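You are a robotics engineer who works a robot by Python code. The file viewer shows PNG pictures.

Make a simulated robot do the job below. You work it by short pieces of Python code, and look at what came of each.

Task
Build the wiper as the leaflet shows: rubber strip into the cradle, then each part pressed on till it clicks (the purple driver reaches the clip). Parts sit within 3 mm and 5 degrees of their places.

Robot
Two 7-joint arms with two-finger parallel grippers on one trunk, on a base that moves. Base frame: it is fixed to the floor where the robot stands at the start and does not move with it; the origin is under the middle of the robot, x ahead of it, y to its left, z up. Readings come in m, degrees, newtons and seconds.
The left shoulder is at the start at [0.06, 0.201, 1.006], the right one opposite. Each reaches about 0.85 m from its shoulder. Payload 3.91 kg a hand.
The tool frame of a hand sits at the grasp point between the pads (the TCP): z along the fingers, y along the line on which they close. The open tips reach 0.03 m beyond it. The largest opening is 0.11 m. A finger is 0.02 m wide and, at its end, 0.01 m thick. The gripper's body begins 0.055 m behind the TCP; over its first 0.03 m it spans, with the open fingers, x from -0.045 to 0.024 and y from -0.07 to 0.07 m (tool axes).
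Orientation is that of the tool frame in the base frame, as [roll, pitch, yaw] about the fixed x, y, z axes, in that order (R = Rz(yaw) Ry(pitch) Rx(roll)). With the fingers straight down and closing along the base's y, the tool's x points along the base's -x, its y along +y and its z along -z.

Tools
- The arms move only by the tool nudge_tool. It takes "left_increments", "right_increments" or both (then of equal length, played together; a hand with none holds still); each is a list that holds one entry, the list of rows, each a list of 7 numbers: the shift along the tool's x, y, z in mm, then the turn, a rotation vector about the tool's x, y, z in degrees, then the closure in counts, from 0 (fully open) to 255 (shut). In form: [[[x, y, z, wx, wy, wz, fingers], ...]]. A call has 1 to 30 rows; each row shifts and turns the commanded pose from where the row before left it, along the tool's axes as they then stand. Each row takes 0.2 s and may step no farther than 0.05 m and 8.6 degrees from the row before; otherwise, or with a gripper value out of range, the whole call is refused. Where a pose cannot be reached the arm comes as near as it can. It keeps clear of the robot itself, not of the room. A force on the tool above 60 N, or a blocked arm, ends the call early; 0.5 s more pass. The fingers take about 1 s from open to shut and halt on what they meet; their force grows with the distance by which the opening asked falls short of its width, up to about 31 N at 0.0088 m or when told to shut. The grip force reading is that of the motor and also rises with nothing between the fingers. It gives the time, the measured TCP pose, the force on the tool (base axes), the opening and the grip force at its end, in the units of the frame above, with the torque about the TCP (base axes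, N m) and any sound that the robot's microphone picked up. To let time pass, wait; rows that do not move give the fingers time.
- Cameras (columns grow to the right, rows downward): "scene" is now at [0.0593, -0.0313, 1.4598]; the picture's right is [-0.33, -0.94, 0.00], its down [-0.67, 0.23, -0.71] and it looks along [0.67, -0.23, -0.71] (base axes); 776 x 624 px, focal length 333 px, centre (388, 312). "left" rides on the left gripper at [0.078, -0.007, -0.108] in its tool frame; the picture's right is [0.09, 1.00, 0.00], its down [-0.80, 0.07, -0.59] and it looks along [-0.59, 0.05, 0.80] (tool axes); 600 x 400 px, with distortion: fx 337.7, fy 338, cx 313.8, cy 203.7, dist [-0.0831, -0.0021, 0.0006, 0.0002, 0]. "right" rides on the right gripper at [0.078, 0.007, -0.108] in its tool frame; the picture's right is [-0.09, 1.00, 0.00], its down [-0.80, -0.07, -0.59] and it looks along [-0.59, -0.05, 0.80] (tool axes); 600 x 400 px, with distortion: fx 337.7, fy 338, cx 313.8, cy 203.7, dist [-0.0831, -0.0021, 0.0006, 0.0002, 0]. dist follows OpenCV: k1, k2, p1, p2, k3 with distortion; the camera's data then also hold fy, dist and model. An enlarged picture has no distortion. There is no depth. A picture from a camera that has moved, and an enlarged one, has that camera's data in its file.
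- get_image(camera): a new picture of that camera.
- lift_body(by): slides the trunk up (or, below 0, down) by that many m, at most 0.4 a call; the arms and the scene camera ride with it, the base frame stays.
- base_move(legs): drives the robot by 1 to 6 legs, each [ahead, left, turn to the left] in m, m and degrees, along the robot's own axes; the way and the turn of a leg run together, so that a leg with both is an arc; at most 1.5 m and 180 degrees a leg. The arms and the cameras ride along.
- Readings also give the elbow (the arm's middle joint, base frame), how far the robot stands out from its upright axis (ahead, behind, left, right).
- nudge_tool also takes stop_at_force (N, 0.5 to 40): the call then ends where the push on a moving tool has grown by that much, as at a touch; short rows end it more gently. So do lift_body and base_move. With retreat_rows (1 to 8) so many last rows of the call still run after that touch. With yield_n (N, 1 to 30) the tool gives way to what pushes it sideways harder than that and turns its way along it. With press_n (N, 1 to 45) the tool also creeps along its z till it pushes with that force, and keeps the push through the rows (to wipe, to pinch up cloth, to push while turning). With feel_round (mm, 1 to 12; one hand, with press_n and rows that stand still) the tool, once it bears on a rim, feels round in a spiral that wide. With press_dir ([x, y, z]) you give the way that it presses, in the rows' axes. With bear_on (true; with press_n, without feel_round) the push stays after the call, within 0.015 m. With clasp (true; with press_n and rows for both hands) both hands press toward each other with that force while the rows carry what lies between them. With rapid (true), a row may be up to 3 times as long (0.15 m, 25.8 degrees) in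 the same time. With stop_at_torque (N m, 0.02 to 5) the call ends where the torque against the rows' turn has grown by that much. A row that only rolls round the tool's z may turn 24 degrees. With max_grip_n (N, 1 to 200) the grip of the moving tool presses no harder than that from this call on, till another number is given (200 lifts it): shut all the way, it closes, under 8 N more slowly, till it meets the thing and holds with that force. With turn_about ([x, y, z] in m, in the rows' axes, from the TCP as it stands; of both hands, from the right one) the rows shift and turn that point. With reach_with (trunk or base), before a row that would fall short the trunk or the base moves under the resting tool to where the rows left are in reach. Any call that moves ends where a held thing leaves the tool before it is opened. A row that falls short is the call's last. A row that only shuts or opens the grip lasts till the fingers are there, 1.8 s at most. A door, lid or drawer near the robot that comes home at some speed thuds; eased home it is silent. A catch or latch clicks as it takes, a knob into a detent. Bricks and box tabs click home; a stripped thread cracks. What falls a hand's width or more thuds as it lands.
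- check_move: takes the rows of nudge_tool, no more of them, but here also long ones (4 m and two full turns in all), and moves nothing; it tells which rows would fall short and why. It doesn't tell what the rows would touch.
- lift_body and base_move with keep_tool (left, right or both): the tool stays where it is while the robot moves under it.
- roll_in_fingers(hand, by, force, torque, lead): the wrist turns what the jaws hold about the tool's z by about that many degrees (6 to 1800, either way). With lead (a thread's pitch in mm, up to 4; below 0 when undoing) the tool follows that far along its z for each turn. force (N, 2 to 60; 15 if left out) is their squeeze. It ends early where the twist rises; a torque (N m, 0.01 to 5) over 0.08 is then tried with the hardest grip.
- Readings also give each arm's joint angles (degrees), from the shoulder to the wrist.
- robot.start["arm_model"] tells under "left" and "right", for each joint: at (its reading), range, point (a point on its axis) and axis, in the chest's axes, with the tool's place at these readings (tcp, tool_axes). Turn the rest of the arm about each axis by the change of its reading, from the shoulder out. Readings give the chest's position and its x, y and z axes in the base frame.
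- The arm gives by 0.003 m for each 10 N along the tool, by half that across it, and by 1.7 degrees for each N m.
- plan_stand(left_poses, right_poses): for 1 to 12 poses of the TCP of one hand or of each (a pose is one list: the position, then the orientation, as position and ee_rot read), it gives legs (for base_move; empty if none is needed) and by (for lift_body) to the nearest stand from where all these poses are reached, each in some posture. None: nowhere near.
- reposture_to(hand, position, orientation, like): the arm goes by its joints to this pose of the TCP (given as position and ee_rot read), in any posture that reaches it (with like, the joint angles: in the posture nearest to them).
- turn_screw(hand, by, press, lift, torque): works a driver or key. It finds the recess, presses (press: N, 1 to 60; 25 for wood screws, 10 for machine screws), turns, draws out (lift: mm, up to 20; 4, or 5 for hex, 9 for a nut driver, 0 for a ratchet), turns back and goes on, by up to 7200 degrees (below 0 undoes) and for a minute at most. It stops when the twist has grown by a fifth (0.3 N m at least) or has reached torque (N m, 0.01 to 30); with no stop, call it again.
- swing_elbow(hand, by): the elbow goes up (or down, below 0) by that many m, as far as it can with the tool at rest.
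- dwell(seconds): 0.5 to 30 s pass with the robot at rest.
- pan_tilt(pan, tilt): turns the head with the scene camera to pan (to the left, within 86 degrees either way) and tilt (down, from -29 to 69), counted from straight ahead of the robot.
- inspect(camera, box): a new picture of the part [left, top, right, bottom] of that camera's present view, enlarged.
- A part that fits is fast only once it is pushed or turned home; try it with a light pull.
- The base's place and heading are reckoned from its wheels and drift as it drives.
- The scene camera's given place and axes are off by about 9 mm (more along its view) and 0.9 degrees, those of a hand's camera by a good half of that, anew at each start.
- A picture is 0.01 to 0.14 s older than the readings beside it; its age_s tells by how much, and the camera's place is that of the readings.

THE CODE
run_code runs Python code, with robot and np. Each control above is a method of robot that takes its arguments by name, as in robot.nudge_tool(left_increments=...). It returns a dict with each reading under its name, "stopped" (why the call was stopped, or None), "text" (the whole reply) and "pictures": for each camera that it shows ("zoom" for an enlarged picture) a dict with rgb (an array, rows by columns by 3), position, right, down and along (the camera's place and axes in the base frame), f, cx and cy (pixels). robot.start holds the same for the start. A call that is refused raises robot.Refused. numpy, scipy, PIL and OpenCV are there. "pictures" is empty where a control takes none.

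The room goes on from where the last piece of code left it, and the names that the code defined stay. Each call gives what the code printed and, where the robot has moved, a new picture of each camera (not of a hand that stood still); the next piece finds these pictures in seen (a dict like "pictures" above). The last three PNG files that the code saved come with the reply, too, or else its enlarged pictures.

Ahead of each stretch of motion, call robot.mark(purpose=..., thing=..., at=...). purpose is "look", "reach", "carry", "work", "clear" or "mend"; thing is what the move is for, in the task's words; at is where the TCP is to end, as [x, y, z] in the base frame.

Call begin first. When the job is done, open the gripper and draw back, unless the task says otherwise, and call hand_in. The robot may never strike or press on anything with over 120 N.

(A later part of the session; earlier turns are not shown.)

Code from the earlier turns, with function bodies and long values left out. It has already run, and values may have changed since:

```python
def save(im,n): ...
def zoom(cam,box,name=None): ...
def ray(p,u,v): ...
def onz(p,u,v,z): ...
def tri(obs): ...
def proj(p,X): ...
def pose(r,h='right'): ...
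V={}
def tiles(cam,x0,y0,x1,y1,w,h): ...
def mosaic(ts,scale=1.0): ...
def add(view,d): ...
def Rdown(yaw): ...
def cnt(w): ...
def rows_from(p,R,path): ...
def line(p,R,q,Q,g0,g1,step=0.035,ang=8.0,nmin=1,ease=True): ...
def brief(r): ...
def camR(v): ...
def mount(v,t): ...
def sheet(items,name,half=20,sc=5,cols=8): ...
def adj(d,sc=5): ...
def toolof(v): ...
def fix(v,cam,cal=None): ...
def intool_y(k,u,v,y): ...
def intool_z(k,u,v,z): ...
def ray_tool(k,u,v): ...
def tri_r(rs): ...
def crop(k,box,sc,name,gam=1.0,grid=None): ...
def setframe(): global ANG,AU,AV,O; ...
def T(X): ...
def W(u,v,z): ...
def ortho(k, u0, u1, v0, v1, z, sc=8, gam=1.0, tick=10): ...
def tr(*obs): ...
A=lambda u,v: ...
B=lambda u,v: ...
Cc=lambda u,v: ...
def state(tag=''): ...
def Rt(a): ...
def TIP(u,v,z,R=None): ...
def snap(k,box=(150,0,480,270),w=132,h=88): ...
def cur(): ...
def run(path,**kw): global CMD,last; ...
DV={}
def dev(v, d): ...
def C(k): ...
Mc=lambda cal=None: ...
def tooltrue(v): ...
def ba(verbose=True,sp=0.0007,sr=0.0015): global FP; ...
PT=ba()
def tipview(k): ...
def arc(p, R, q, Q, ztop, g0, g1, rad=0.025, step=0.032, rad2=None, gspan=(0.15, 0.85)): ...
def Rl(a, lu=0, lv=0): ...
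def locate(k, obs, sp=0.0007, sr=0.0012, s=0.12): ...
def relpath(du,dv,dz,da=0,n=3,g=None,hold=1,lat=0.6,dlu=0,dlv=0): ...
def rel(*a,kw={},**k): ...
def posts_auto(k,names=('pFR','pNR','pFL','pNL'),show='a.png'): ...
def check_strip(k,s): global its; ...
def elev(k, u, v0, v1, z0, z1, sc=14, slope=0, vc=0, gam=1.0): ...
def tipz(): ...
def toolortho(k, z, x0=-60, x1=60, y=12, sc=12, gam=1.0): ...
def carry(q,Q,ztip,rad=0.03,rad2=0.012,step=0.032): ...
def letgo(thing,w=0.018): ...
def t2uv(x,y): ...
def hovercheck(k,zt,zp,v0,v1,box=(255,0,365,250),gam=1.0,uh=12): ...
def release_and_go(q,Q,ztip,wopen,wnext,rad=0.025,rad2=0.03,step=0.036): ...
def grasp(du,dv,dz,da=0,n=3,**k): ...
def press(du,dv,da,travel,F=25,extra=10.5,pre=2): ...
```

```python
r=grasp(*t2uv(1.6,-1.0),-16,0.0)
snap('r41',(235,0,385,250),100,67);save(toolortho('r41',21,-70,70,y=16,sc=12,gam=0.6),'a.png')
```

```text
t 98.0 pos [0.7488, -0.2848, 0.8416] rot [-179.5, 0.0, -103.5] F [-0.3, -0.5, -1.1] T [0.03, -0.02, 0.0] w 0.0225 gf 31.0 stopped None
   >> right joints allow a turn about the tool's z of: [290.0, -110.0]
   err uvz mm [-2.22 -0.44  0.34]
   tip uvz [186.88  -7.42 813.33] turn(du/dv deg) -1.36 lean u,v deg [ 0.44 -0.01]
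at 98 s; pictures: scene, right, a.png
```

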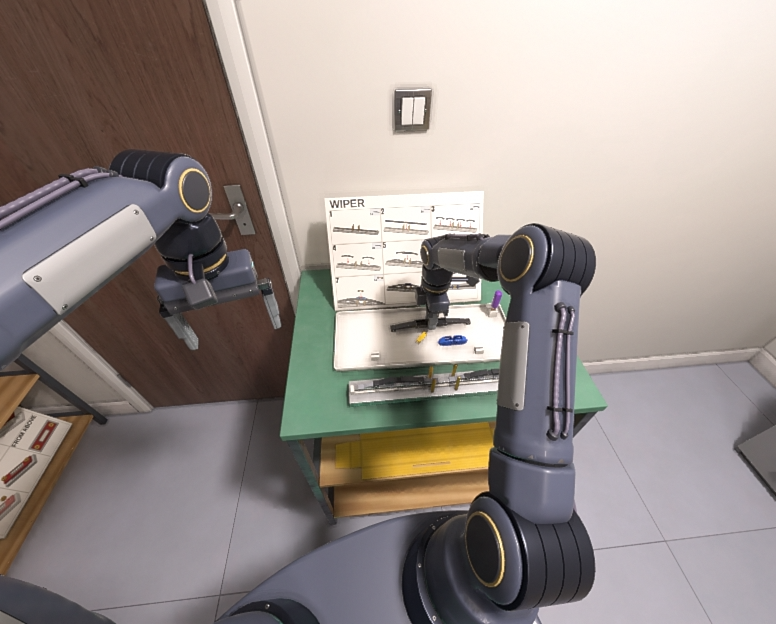

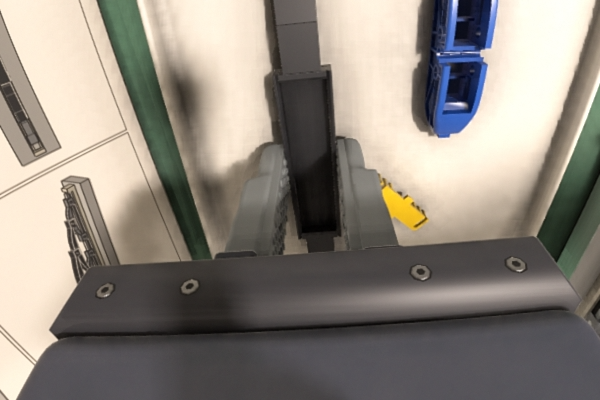

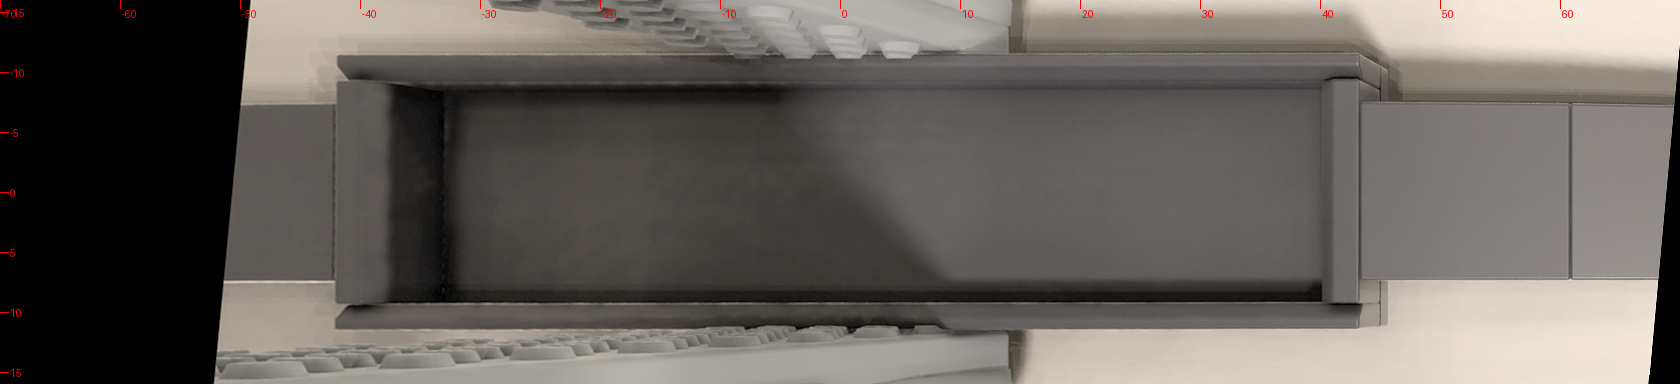

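```python
robot.mark(purpose='carry',thing='main bow',at=list(TIP(0.3,0.6,856.5)))
r=carry(TIP(0.6,0.9,872),Rl(0.1,0.2,0),888,rad=0.055,rad2=0.014,step=0.032)
k='r42';snap(k,(220,0,410,250),100,67);DV[k]=np.array([0.0003,-0.0005,0.0002,0,0,0]);tipview(k)
its=posts_auto(k,('pFR','pNR'));save(V[k]['rgb'],'b.png')
V['s14']=mosaic(tiles('scene',335,335,550,410,128,103));save(V['s14']['rgb'],'c.png')
```

```text
t 100.8 pos [0.5691, -0.2312, 0.9017] rot [179.9, 0.1, -104.9] F [-0.3, -0.8, -1.1] T [0.0, 0.02, -0.01] w 0.0225 gf 31.3 stopped None
   >> right joints allow a turn about the tool's z of: [320.0, -110.0]
   err uvz mm [ 0.66 -1.57  0.51]
   tip uvz [  1.37  -0.67 872.51] turn(du/dv deg) 0.02 lean u,v deg [-0.15  0.02]
r42 tip [  1.79  -1.08 872.71] turn 0.02 lean [-0.15  0.02]
at 101 s; pictures: scene, right, a.png, b.png, c.png
```

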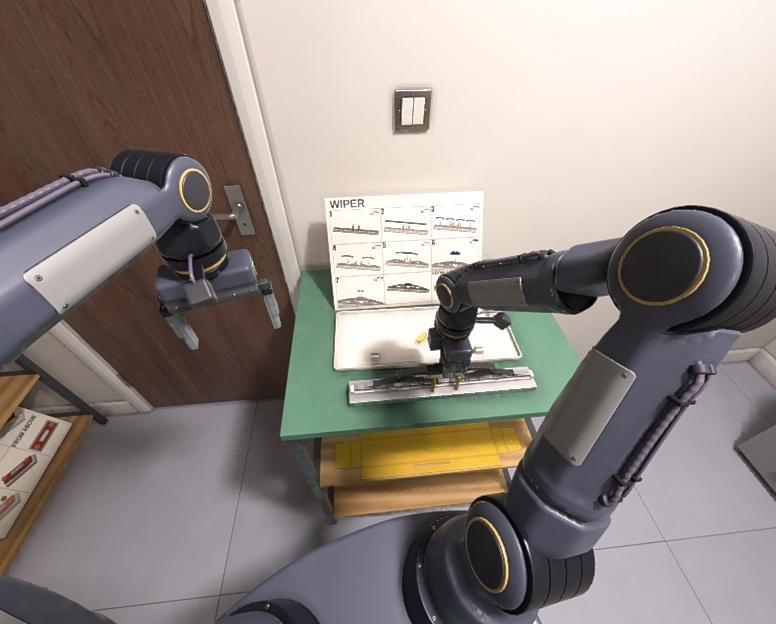

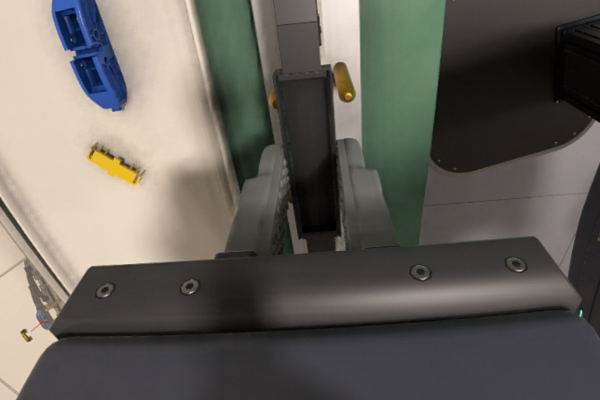

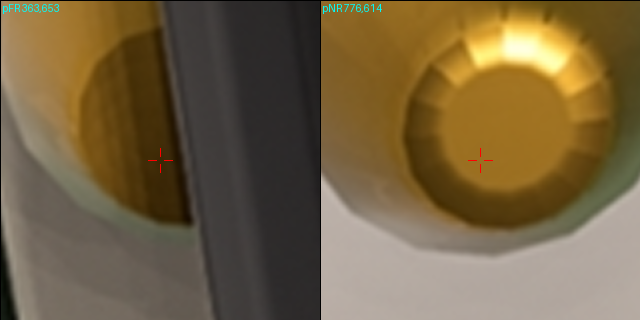

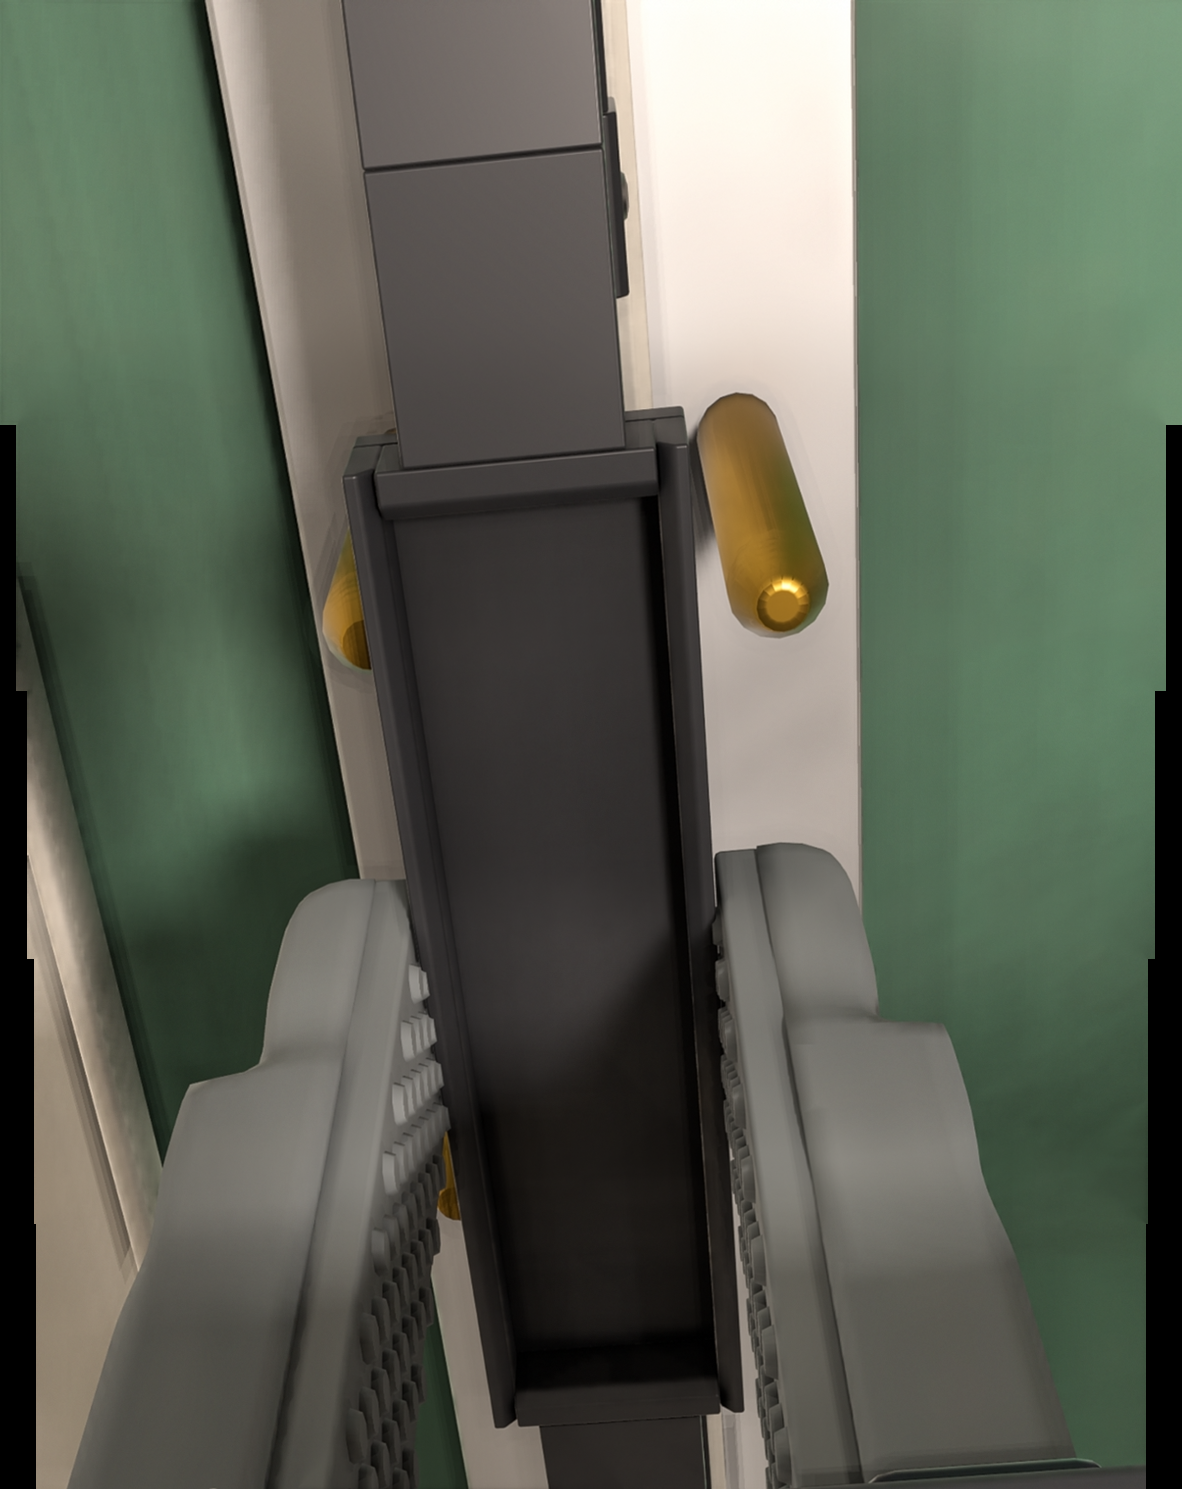

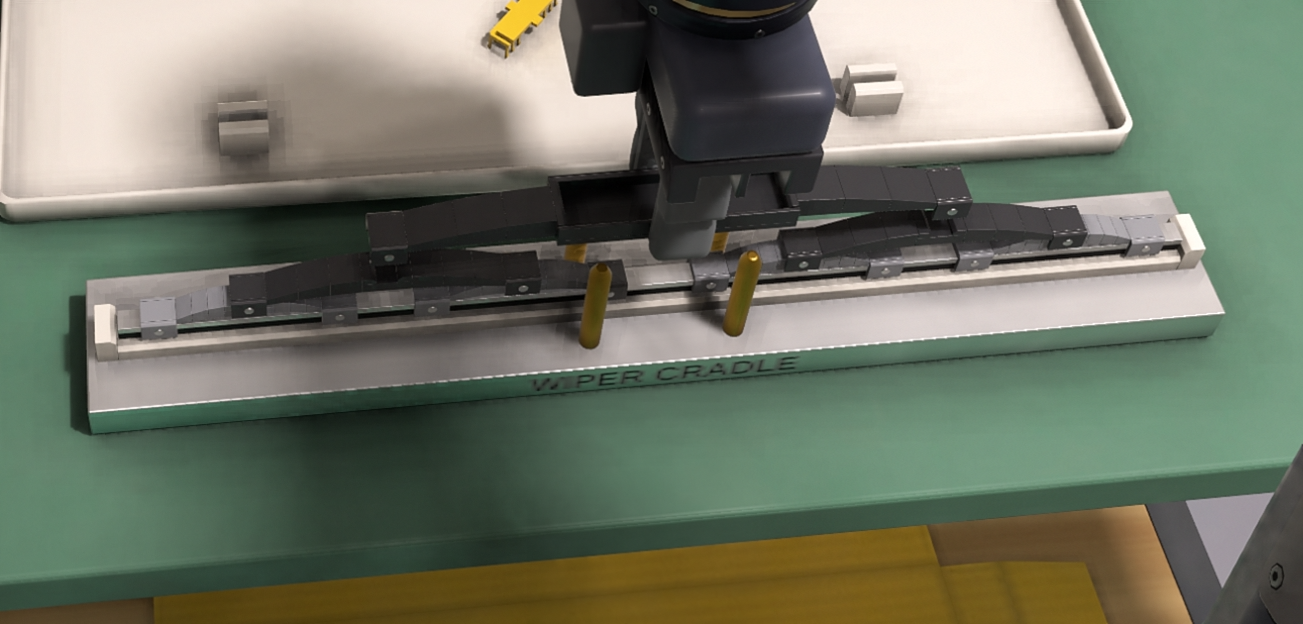

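```python
locate('r42',[(PT['pFR'],its[0][2]+np.array([22,-30])/4),(PT['pNR'],its[1][2]+np.array([26,-30])/4)])
p,R=tooltrue(C('r42'));t=T(p+R[:,2]*.03)
r=rel(0.3-t[0],0.6-t[1],864.8-t[2],0.1,n=5,hold=1,lat=0.3,kw=dict(stop_at_force=5))
k='r43';snap(k,(240,50,390,250),100,67);DV[k]=np.array([0.0003,-0.0005,0.0002,0,0,0]);tipview(k)
its=posts_auto(k,('pFR','pNR'))
V['s15']=mosaic(tiles('scene',335,335,550,410,128,103))
save(np.hstack([elev('s15',-7.5,75,130,835,880,sc=14,gam=0.6),elev('s15',-7.5,-130,-75,835,880,sc=14,gam=0.6)]),'b.png')
```

```text
r42 dev [ 0.87 -0.08  0.13] [-0.   -0.02 -0.01] res [-0.02  0.01 -0.   -0.  ]
r42 tip [  2.29  -0.52 872.65] turn 0.02 lean [-0.13  0.02]
t 102.1 pos [0.5669, -0.2292, 0.8935] rot [179.9, 0.1, -104.9] F [-0.8, -0.3, -0.4] T [0.0, -0.02, -0.02] w 0.0225 gf 31.0 stopped None
   >> right joints allow a turn about the tool's z of: [320.0, -120.0]
   err uvz mm [ 0.77  0.87 -1.32]
   tip uvz [  0.14   1.31 863.34] turn(du/dv deg) 0.11 lean u,v deg [-0.13 -0.03]
r43 tip [  0.56   0.91 863.54] turn 0.11 lean [-0.13 -0.03]
at 102 s; pictures: scene, right, a.png, b.png
```

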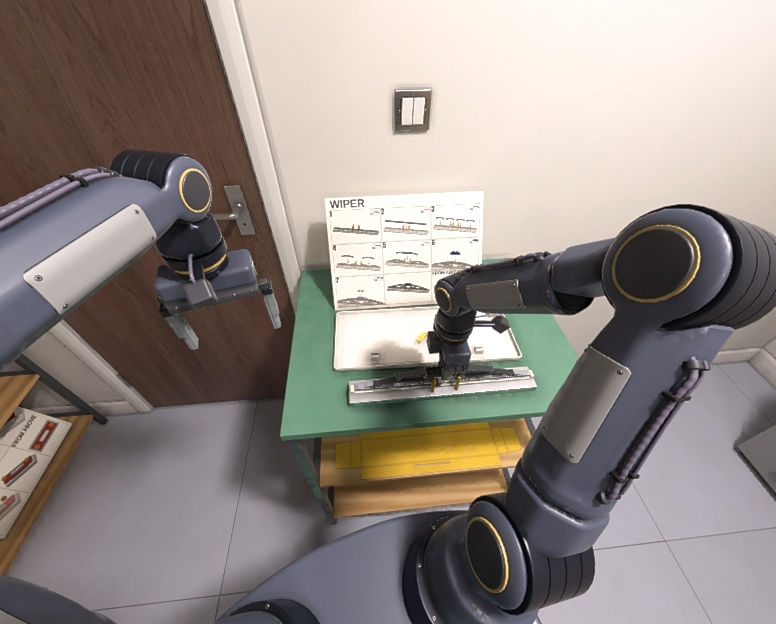

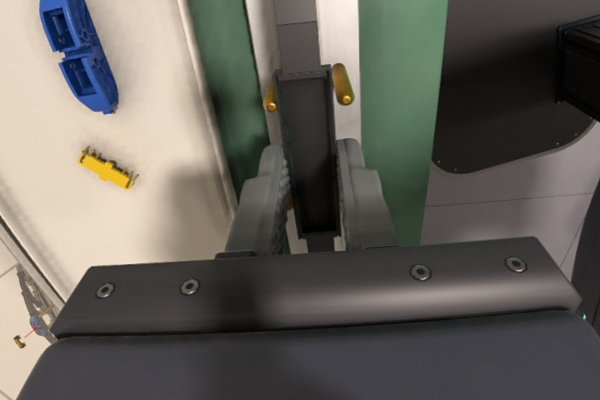

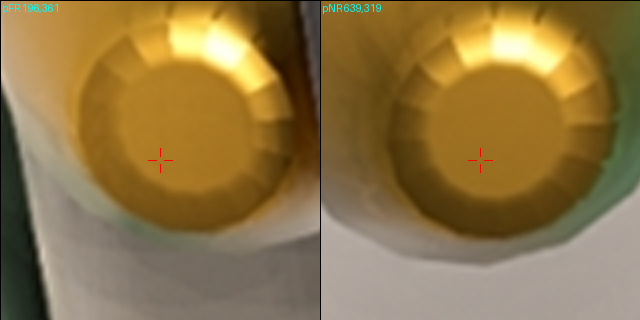

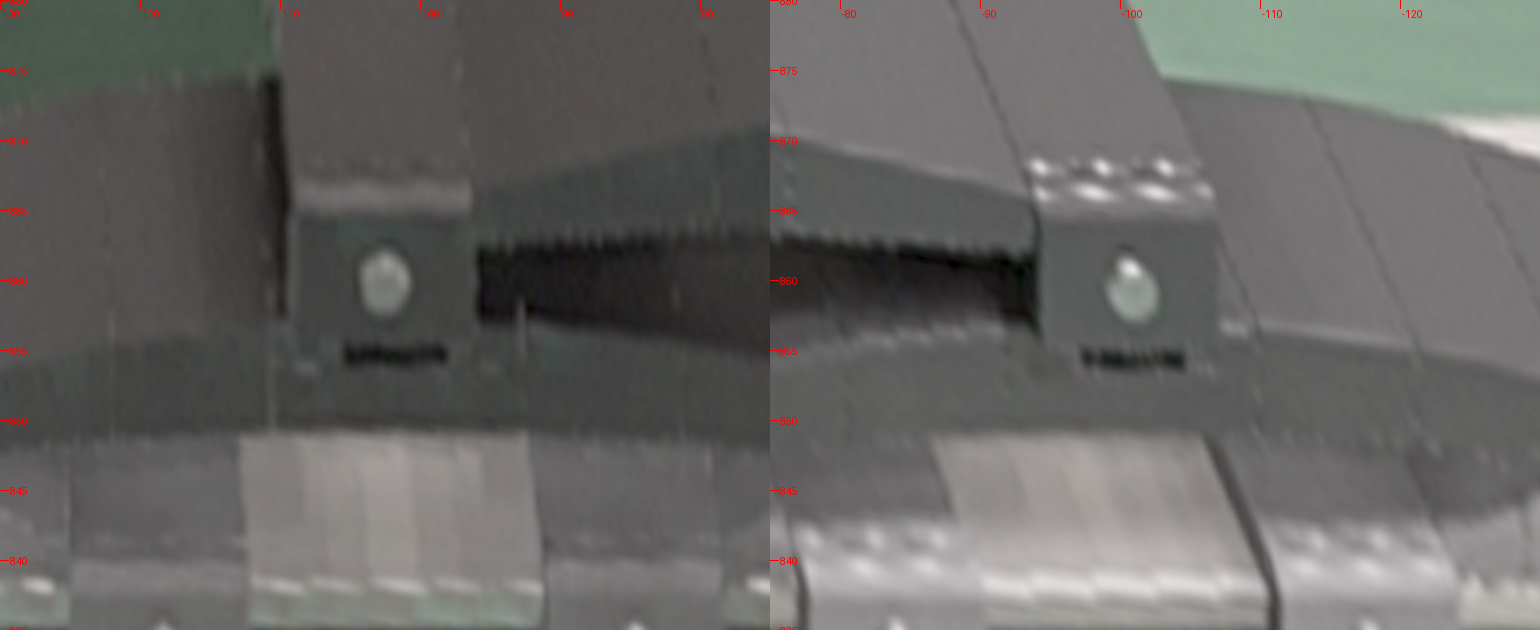

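```python
locate('r43',[(PT['pFR'],its[0][2]+np.array([24,-33])/4),(PT['pNR'],its[1][2]+np.array([16,-28])/4)])
robot.mark(purpose='work',thing='main bow',at=list(TIP(0.3,0.6,856.5)))
r=press(-0.6,-0.85,0,7.0,pre=1)
V['s16']=mosaic(tiles('scene',335,335,550,410,128,103))
save(np.hstack([elev('s16',-7.5,75,130,835,880,sc=14,gam=0.6),elev('s16',-7.5,-130,-75,835,880,sc=14,gam=0.6)]),'b.png')
```

```text
r43 dev [ 0.72 -0.23  0.6 ] [-0.   -0.02  0.  ] res [-0.08  0.05  0.06 -0.04]
r43 tip [  0.95   1.28 863.95] turn 0.1 lean [-0.11 -0.03]
t 104.8 pos [0.5671, -0.2289, 0.8869] rot [179.8, 0.0, -104.9] F [-2.4, 0.0, 2.7] T [0.04, 0.09, -0.01] w 0.0225 gf 30.9 stopped stopped in row 11 (right hand): the force on the tool changed by as much as was asked; the commanded pose now lies on the row's line, as far along as the tool got
   >> right joints allow a turn about the tool's z of: [320.0, -120.0] | heard: snap | stopped in row 11 (right hand): the force on the tool changed by as much as was asked; the commanded pose now lies on the row's line, as far along as the tool got
   err uvz mm [ 0.33  0.83 12.38]
   tip uvz [ -0.13   1.3  858.22] turn(du/dv deg) 0.13 lean u,v deg [-0.26 -0.04]
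at 105 s; pictures: scene, right, b.png
```

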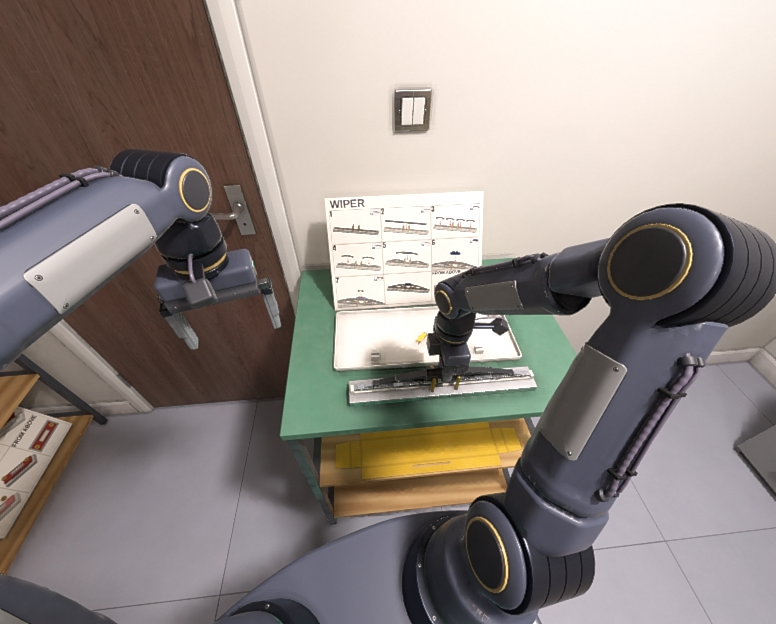

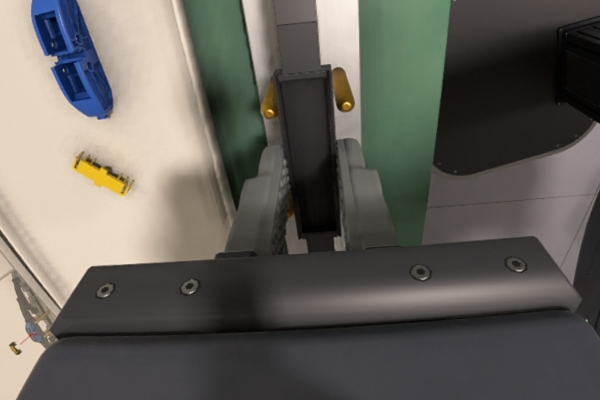

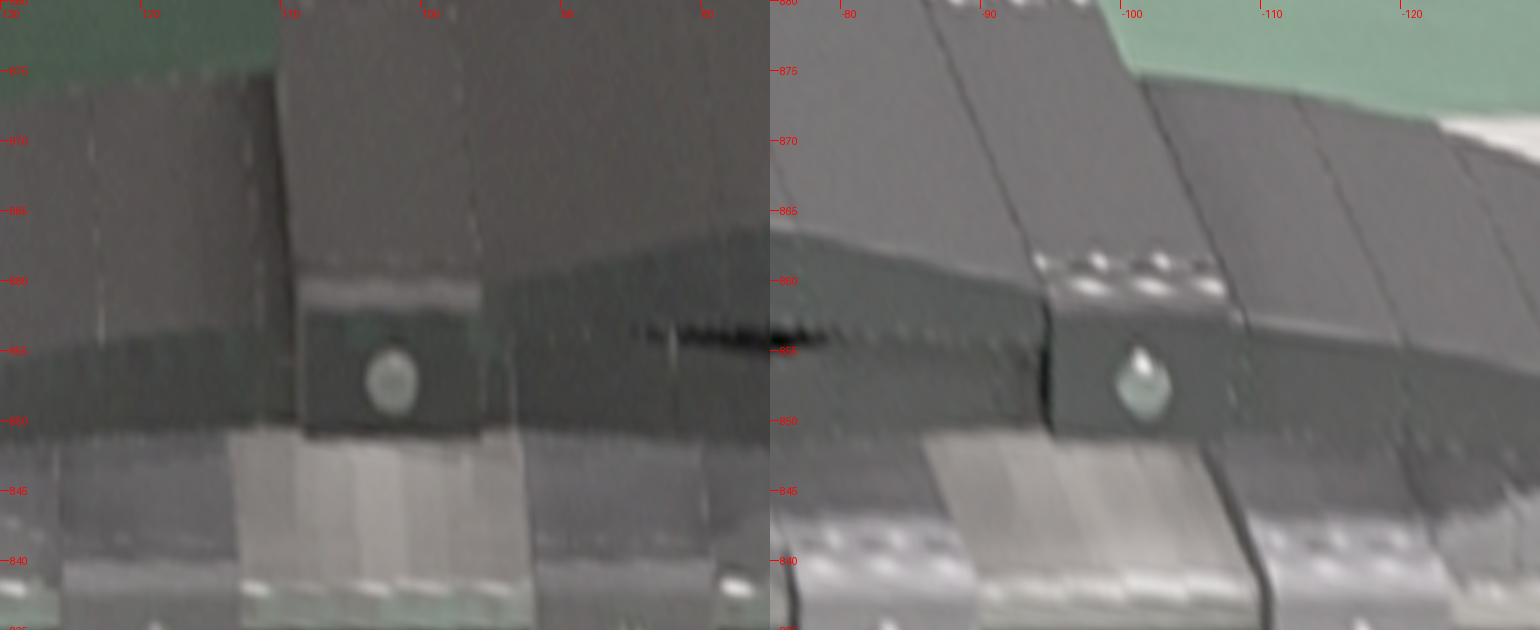

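```python
snap('r44',(10,0,150,210),100,67);save(V['r44']['rgb'],'a.png')
save(np.vstack([ortho(k,105,145,-100,-5,824,sc=12,gam=0.8) for k in('r1','s1','r44')]),'b.png')
save(np.vstack([elev(k,114,-100,-5,798,835,sc=14,gam=0.7) for k in('r1','s1','r44')]),'c.png')
```

```text
at 105 s; pictures: a.png, b.png, c.png
```

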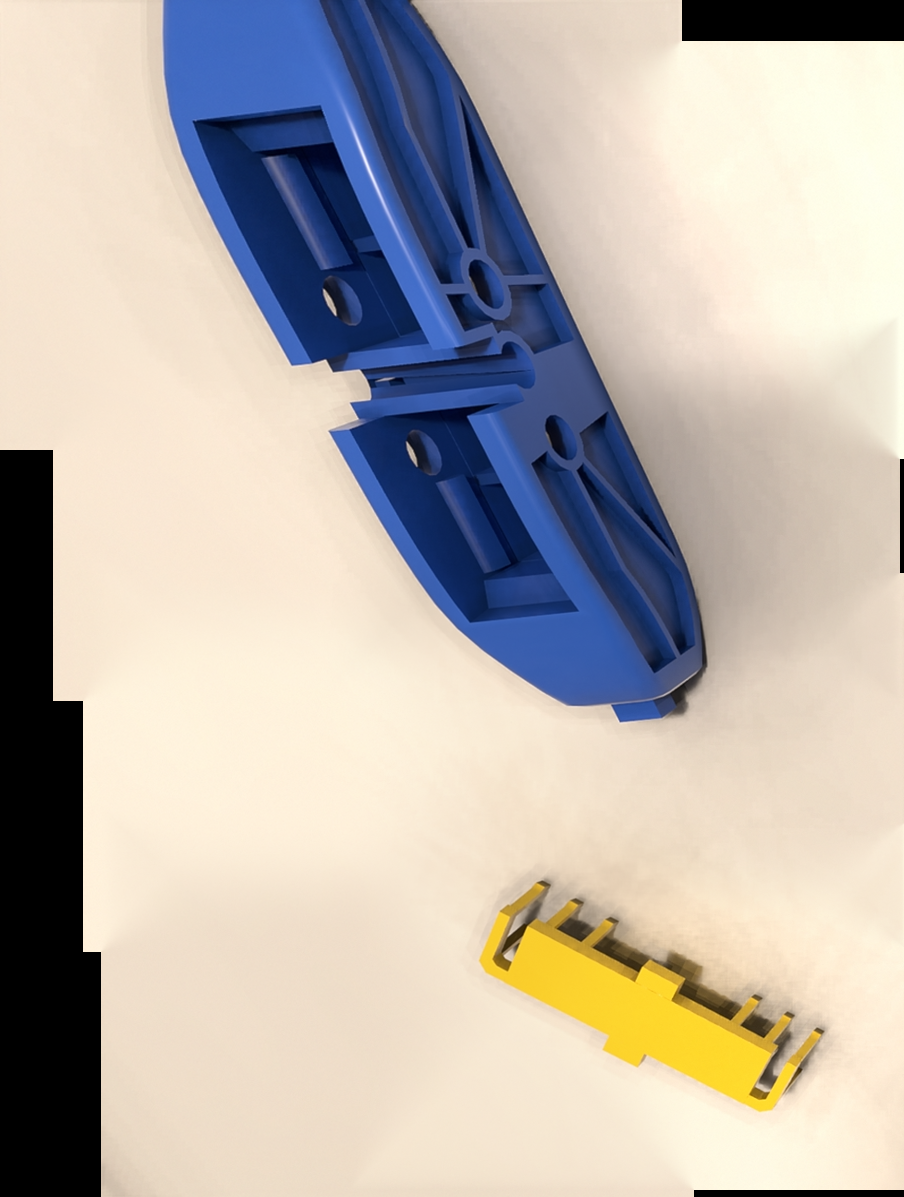

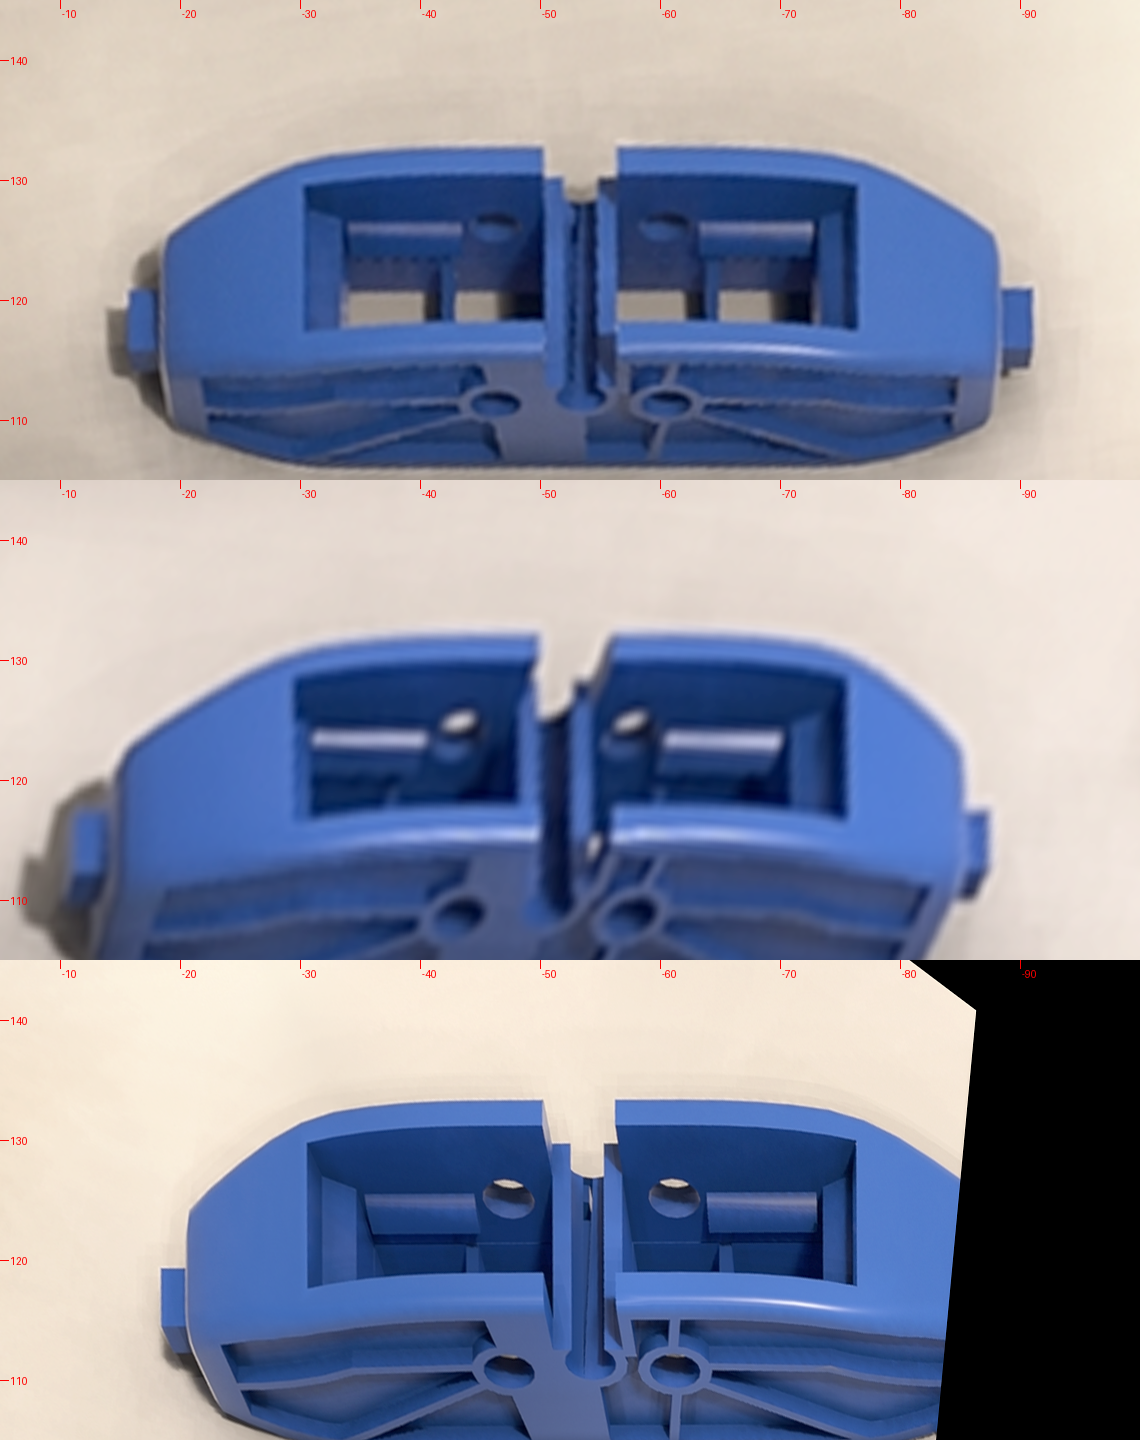

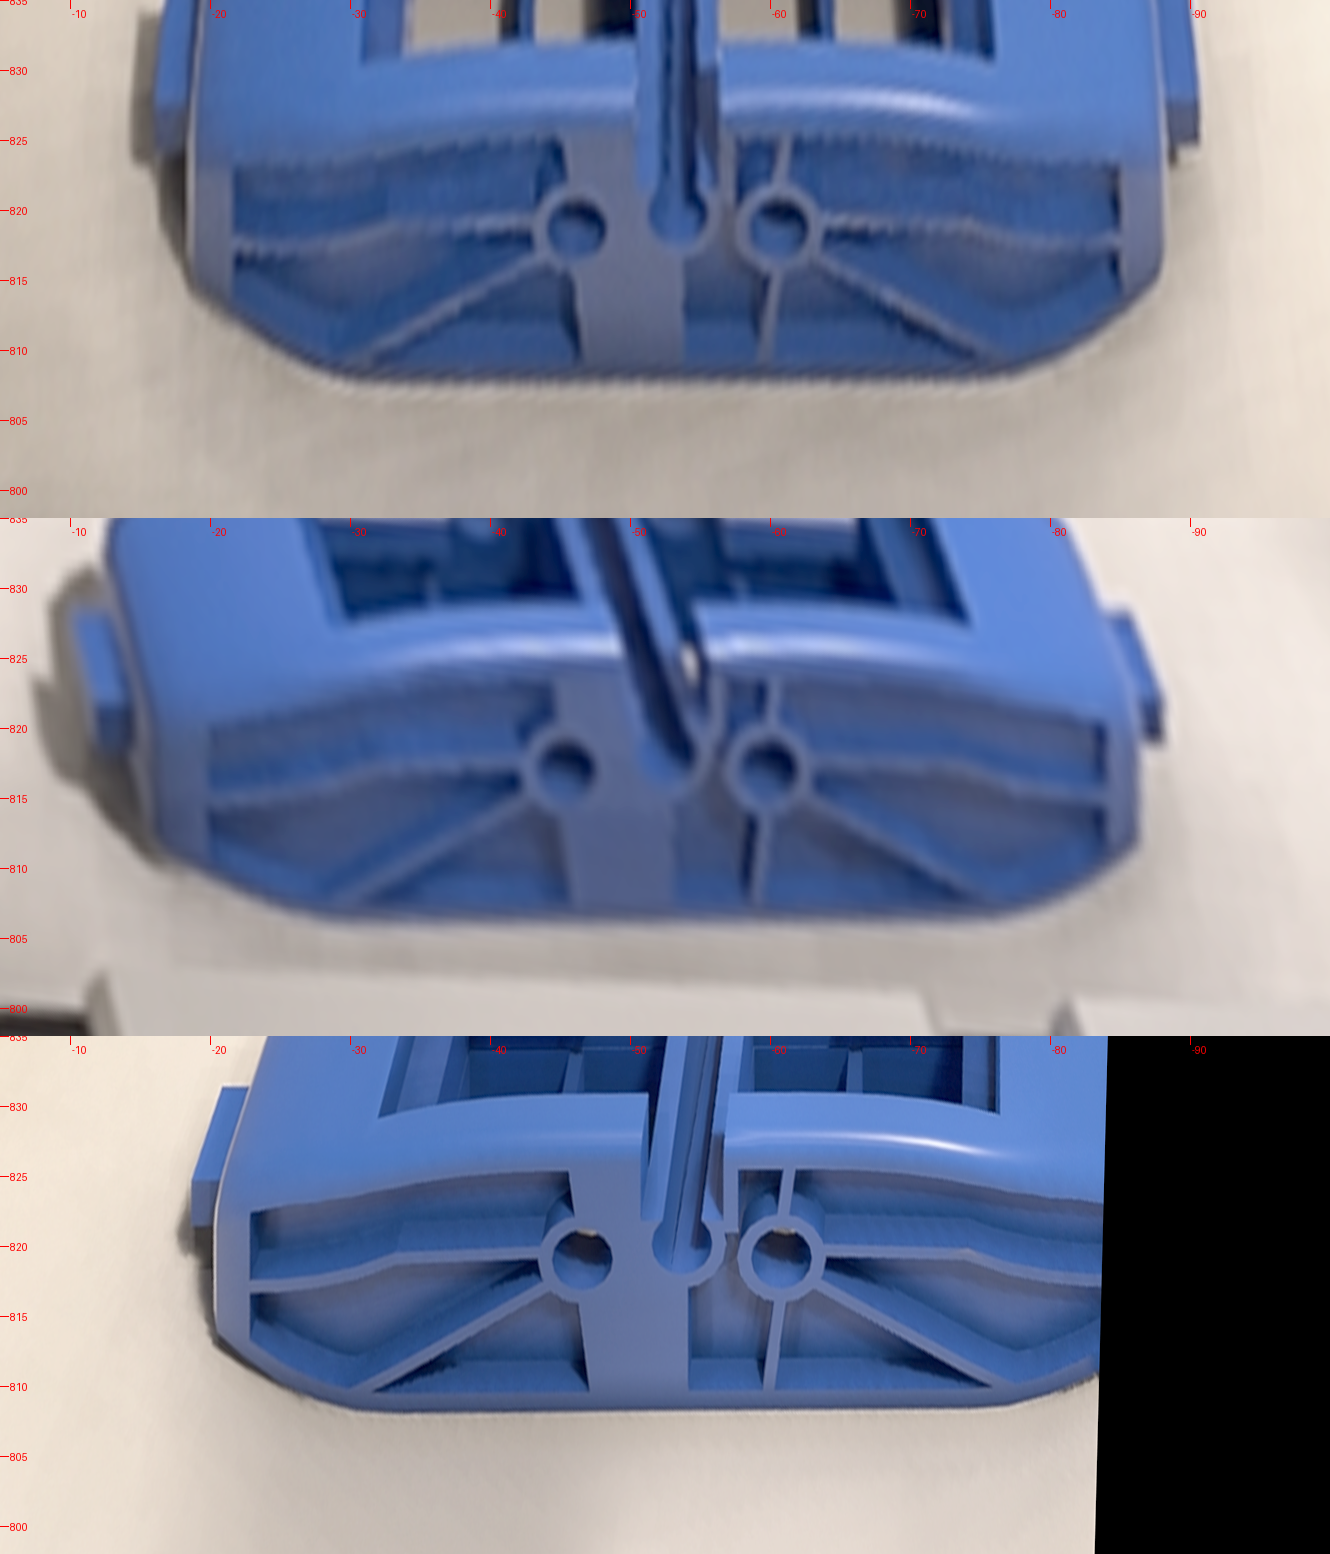

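```python
zoom('scene',[440,240,470,264],'a.png');zoom('scene',[338,278,378,310],'b.png');zoom('left',[0,170,200,303],'c.png')
```

```text
at 105 s; pictures: a.png, b.png, c.png
```

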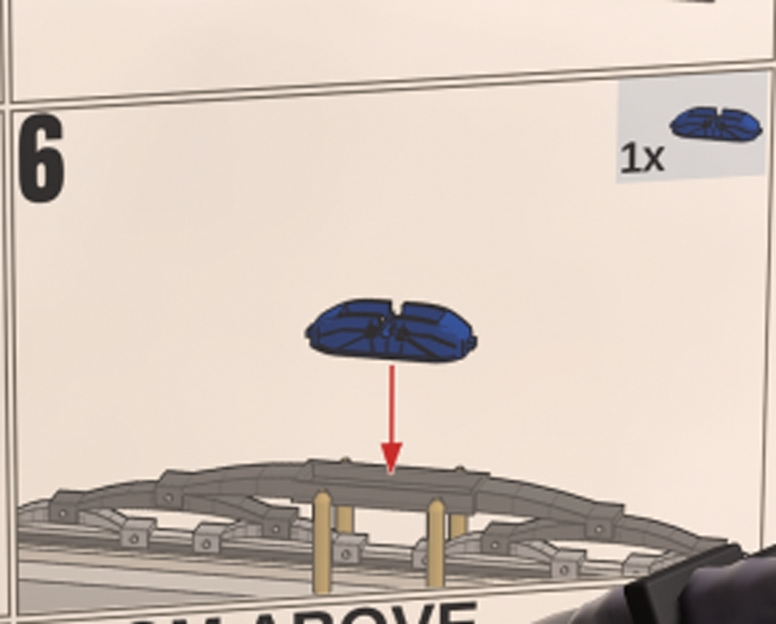

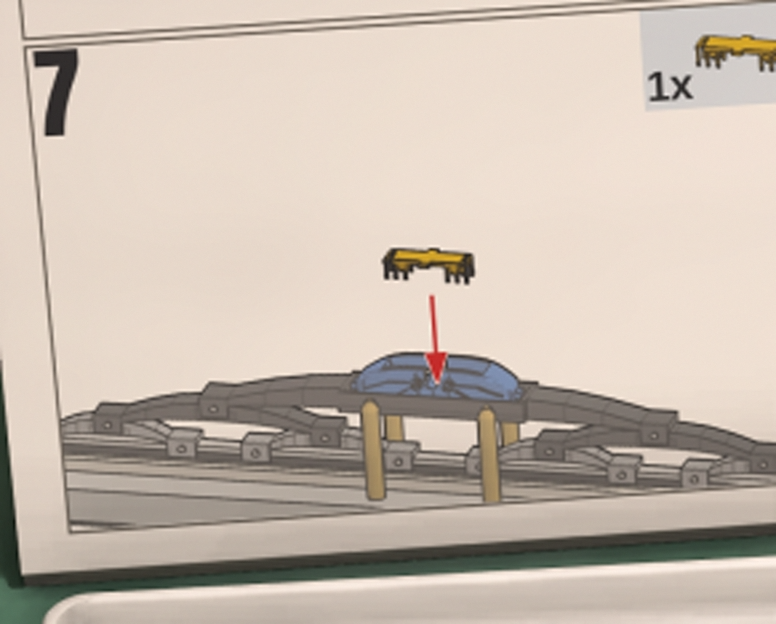

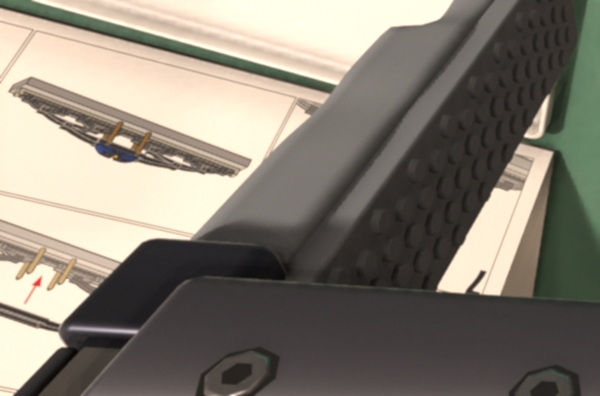

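```python
letgo('main bow',0.032)
robot.mark(purpose='reach',thing='blue adapter',at=list(TIP(124.8,-53.2,814)))
r=release_and_go(TIP(124.3,-53.2,832),Rt(0),886,0.032,0.028,rad=0.016,rad2=0.035,step=0.032)
snap('r45',(235,20,385,240),100,67);save(toolortho('r45',38,-55,55,y=20,sc=14,gam=0.8),'a.png')
V['s17']=mosaic(tiles('scene',335,335,550,410,128,103));save(V['s17']['rgb'],'b.png')
```

```text
t 106.0 pos [0.567, -0.2291, 0.8874] rot [179.8, 0.1, -104.9] F [0.0, -0.3, 1.1] T [-0.01, -0.01, -0.03] w 0.0316 gf 0.1 stopped None
   >> right joints allow a turn about the tool's z of: [320.0, -120.0]
   err uvz mm [-0.04 -0.18  0.36]
   tip uvz [ -0.17   1.12 858.58] turn(du/dv deg) 0.13 lean u,v deg [-0.18 -0.  ]
t 108.1 pos [0.6721, -0.3148, 0.8606] rot [-179.8, 0.0, -104.8] F [0.0, 0.6, 0.5] T [-0.03, 0.0, 0.0] w 0.0287 gf 0.0 stopped None
   >> right joints allow a turn about the tool's z of: [310.0, -110.0]
   err uvz mm [-0.56 -2.32 -0.71]
   tip uvz [123.74 -55.52 831.29] turn(du/dv deg) 0.05 lean u,v deg [ 0.21 -0.02]
at 108 s; pictures: scene, right, a.png, b.png
```

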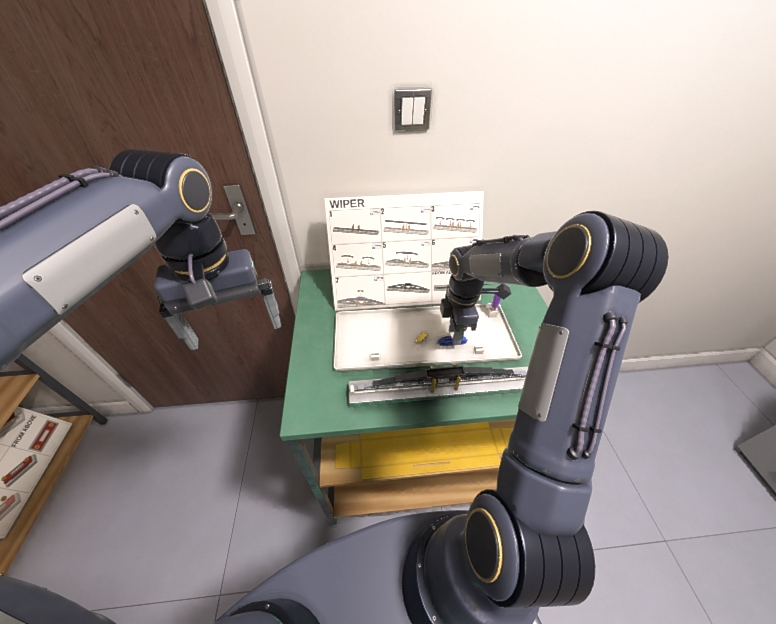

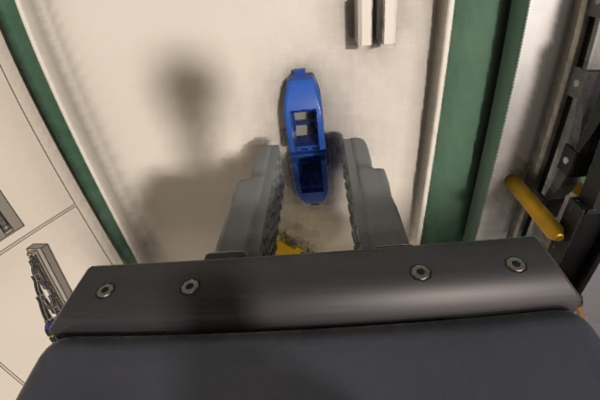

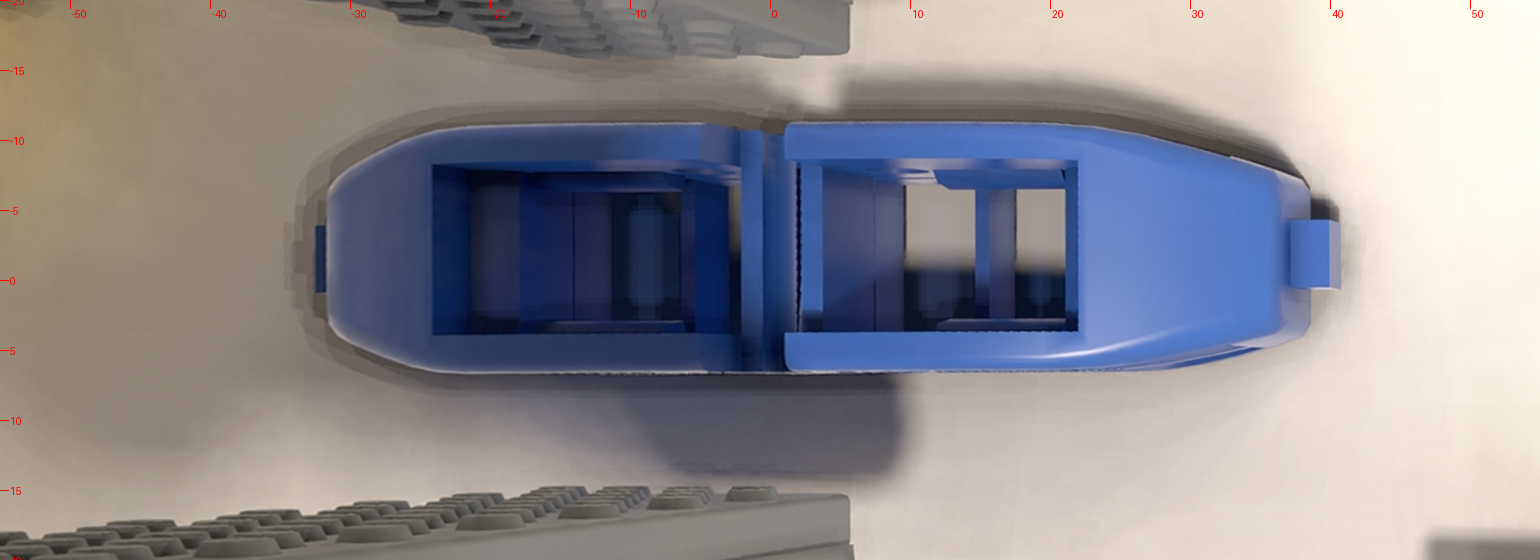

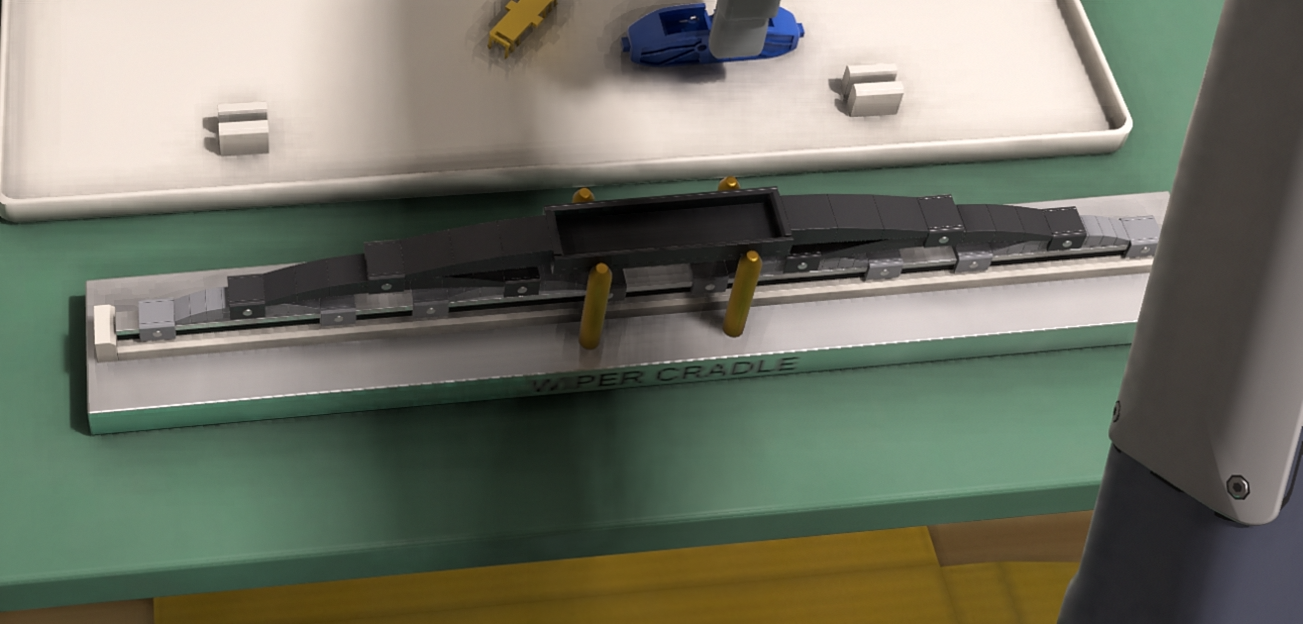

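```python
r=grasp(*t2uv(-1.2,-2.1),-17,0.0)
snap('r46',(235,20,385,240),100,67);save(toolortho('r46',21.3,-55,55,y=16,sc=14,gam=0.8),'a.png')
```

```text
t 109.8 pos [0.6764, -0.3135, 0.8438] rot [-179.9, 0.0, -104.8] F [-0.2, 0.1, 0.1] T [-0.02, -0.01, 0.02] w 0.0175 gf 31.1 stopped None
   >> right joints allow a turn about the tool's z of: [310.0, -110.0]
   err uvz mm [ 0.42  0.73 -0.07]
   tip uvz [126.26 -53.6  814.22] turn(du/dv deg) -0.0 lean u,v deg [0.16 0.  ]
at 110 s; pictures: scene, right, a.png
```

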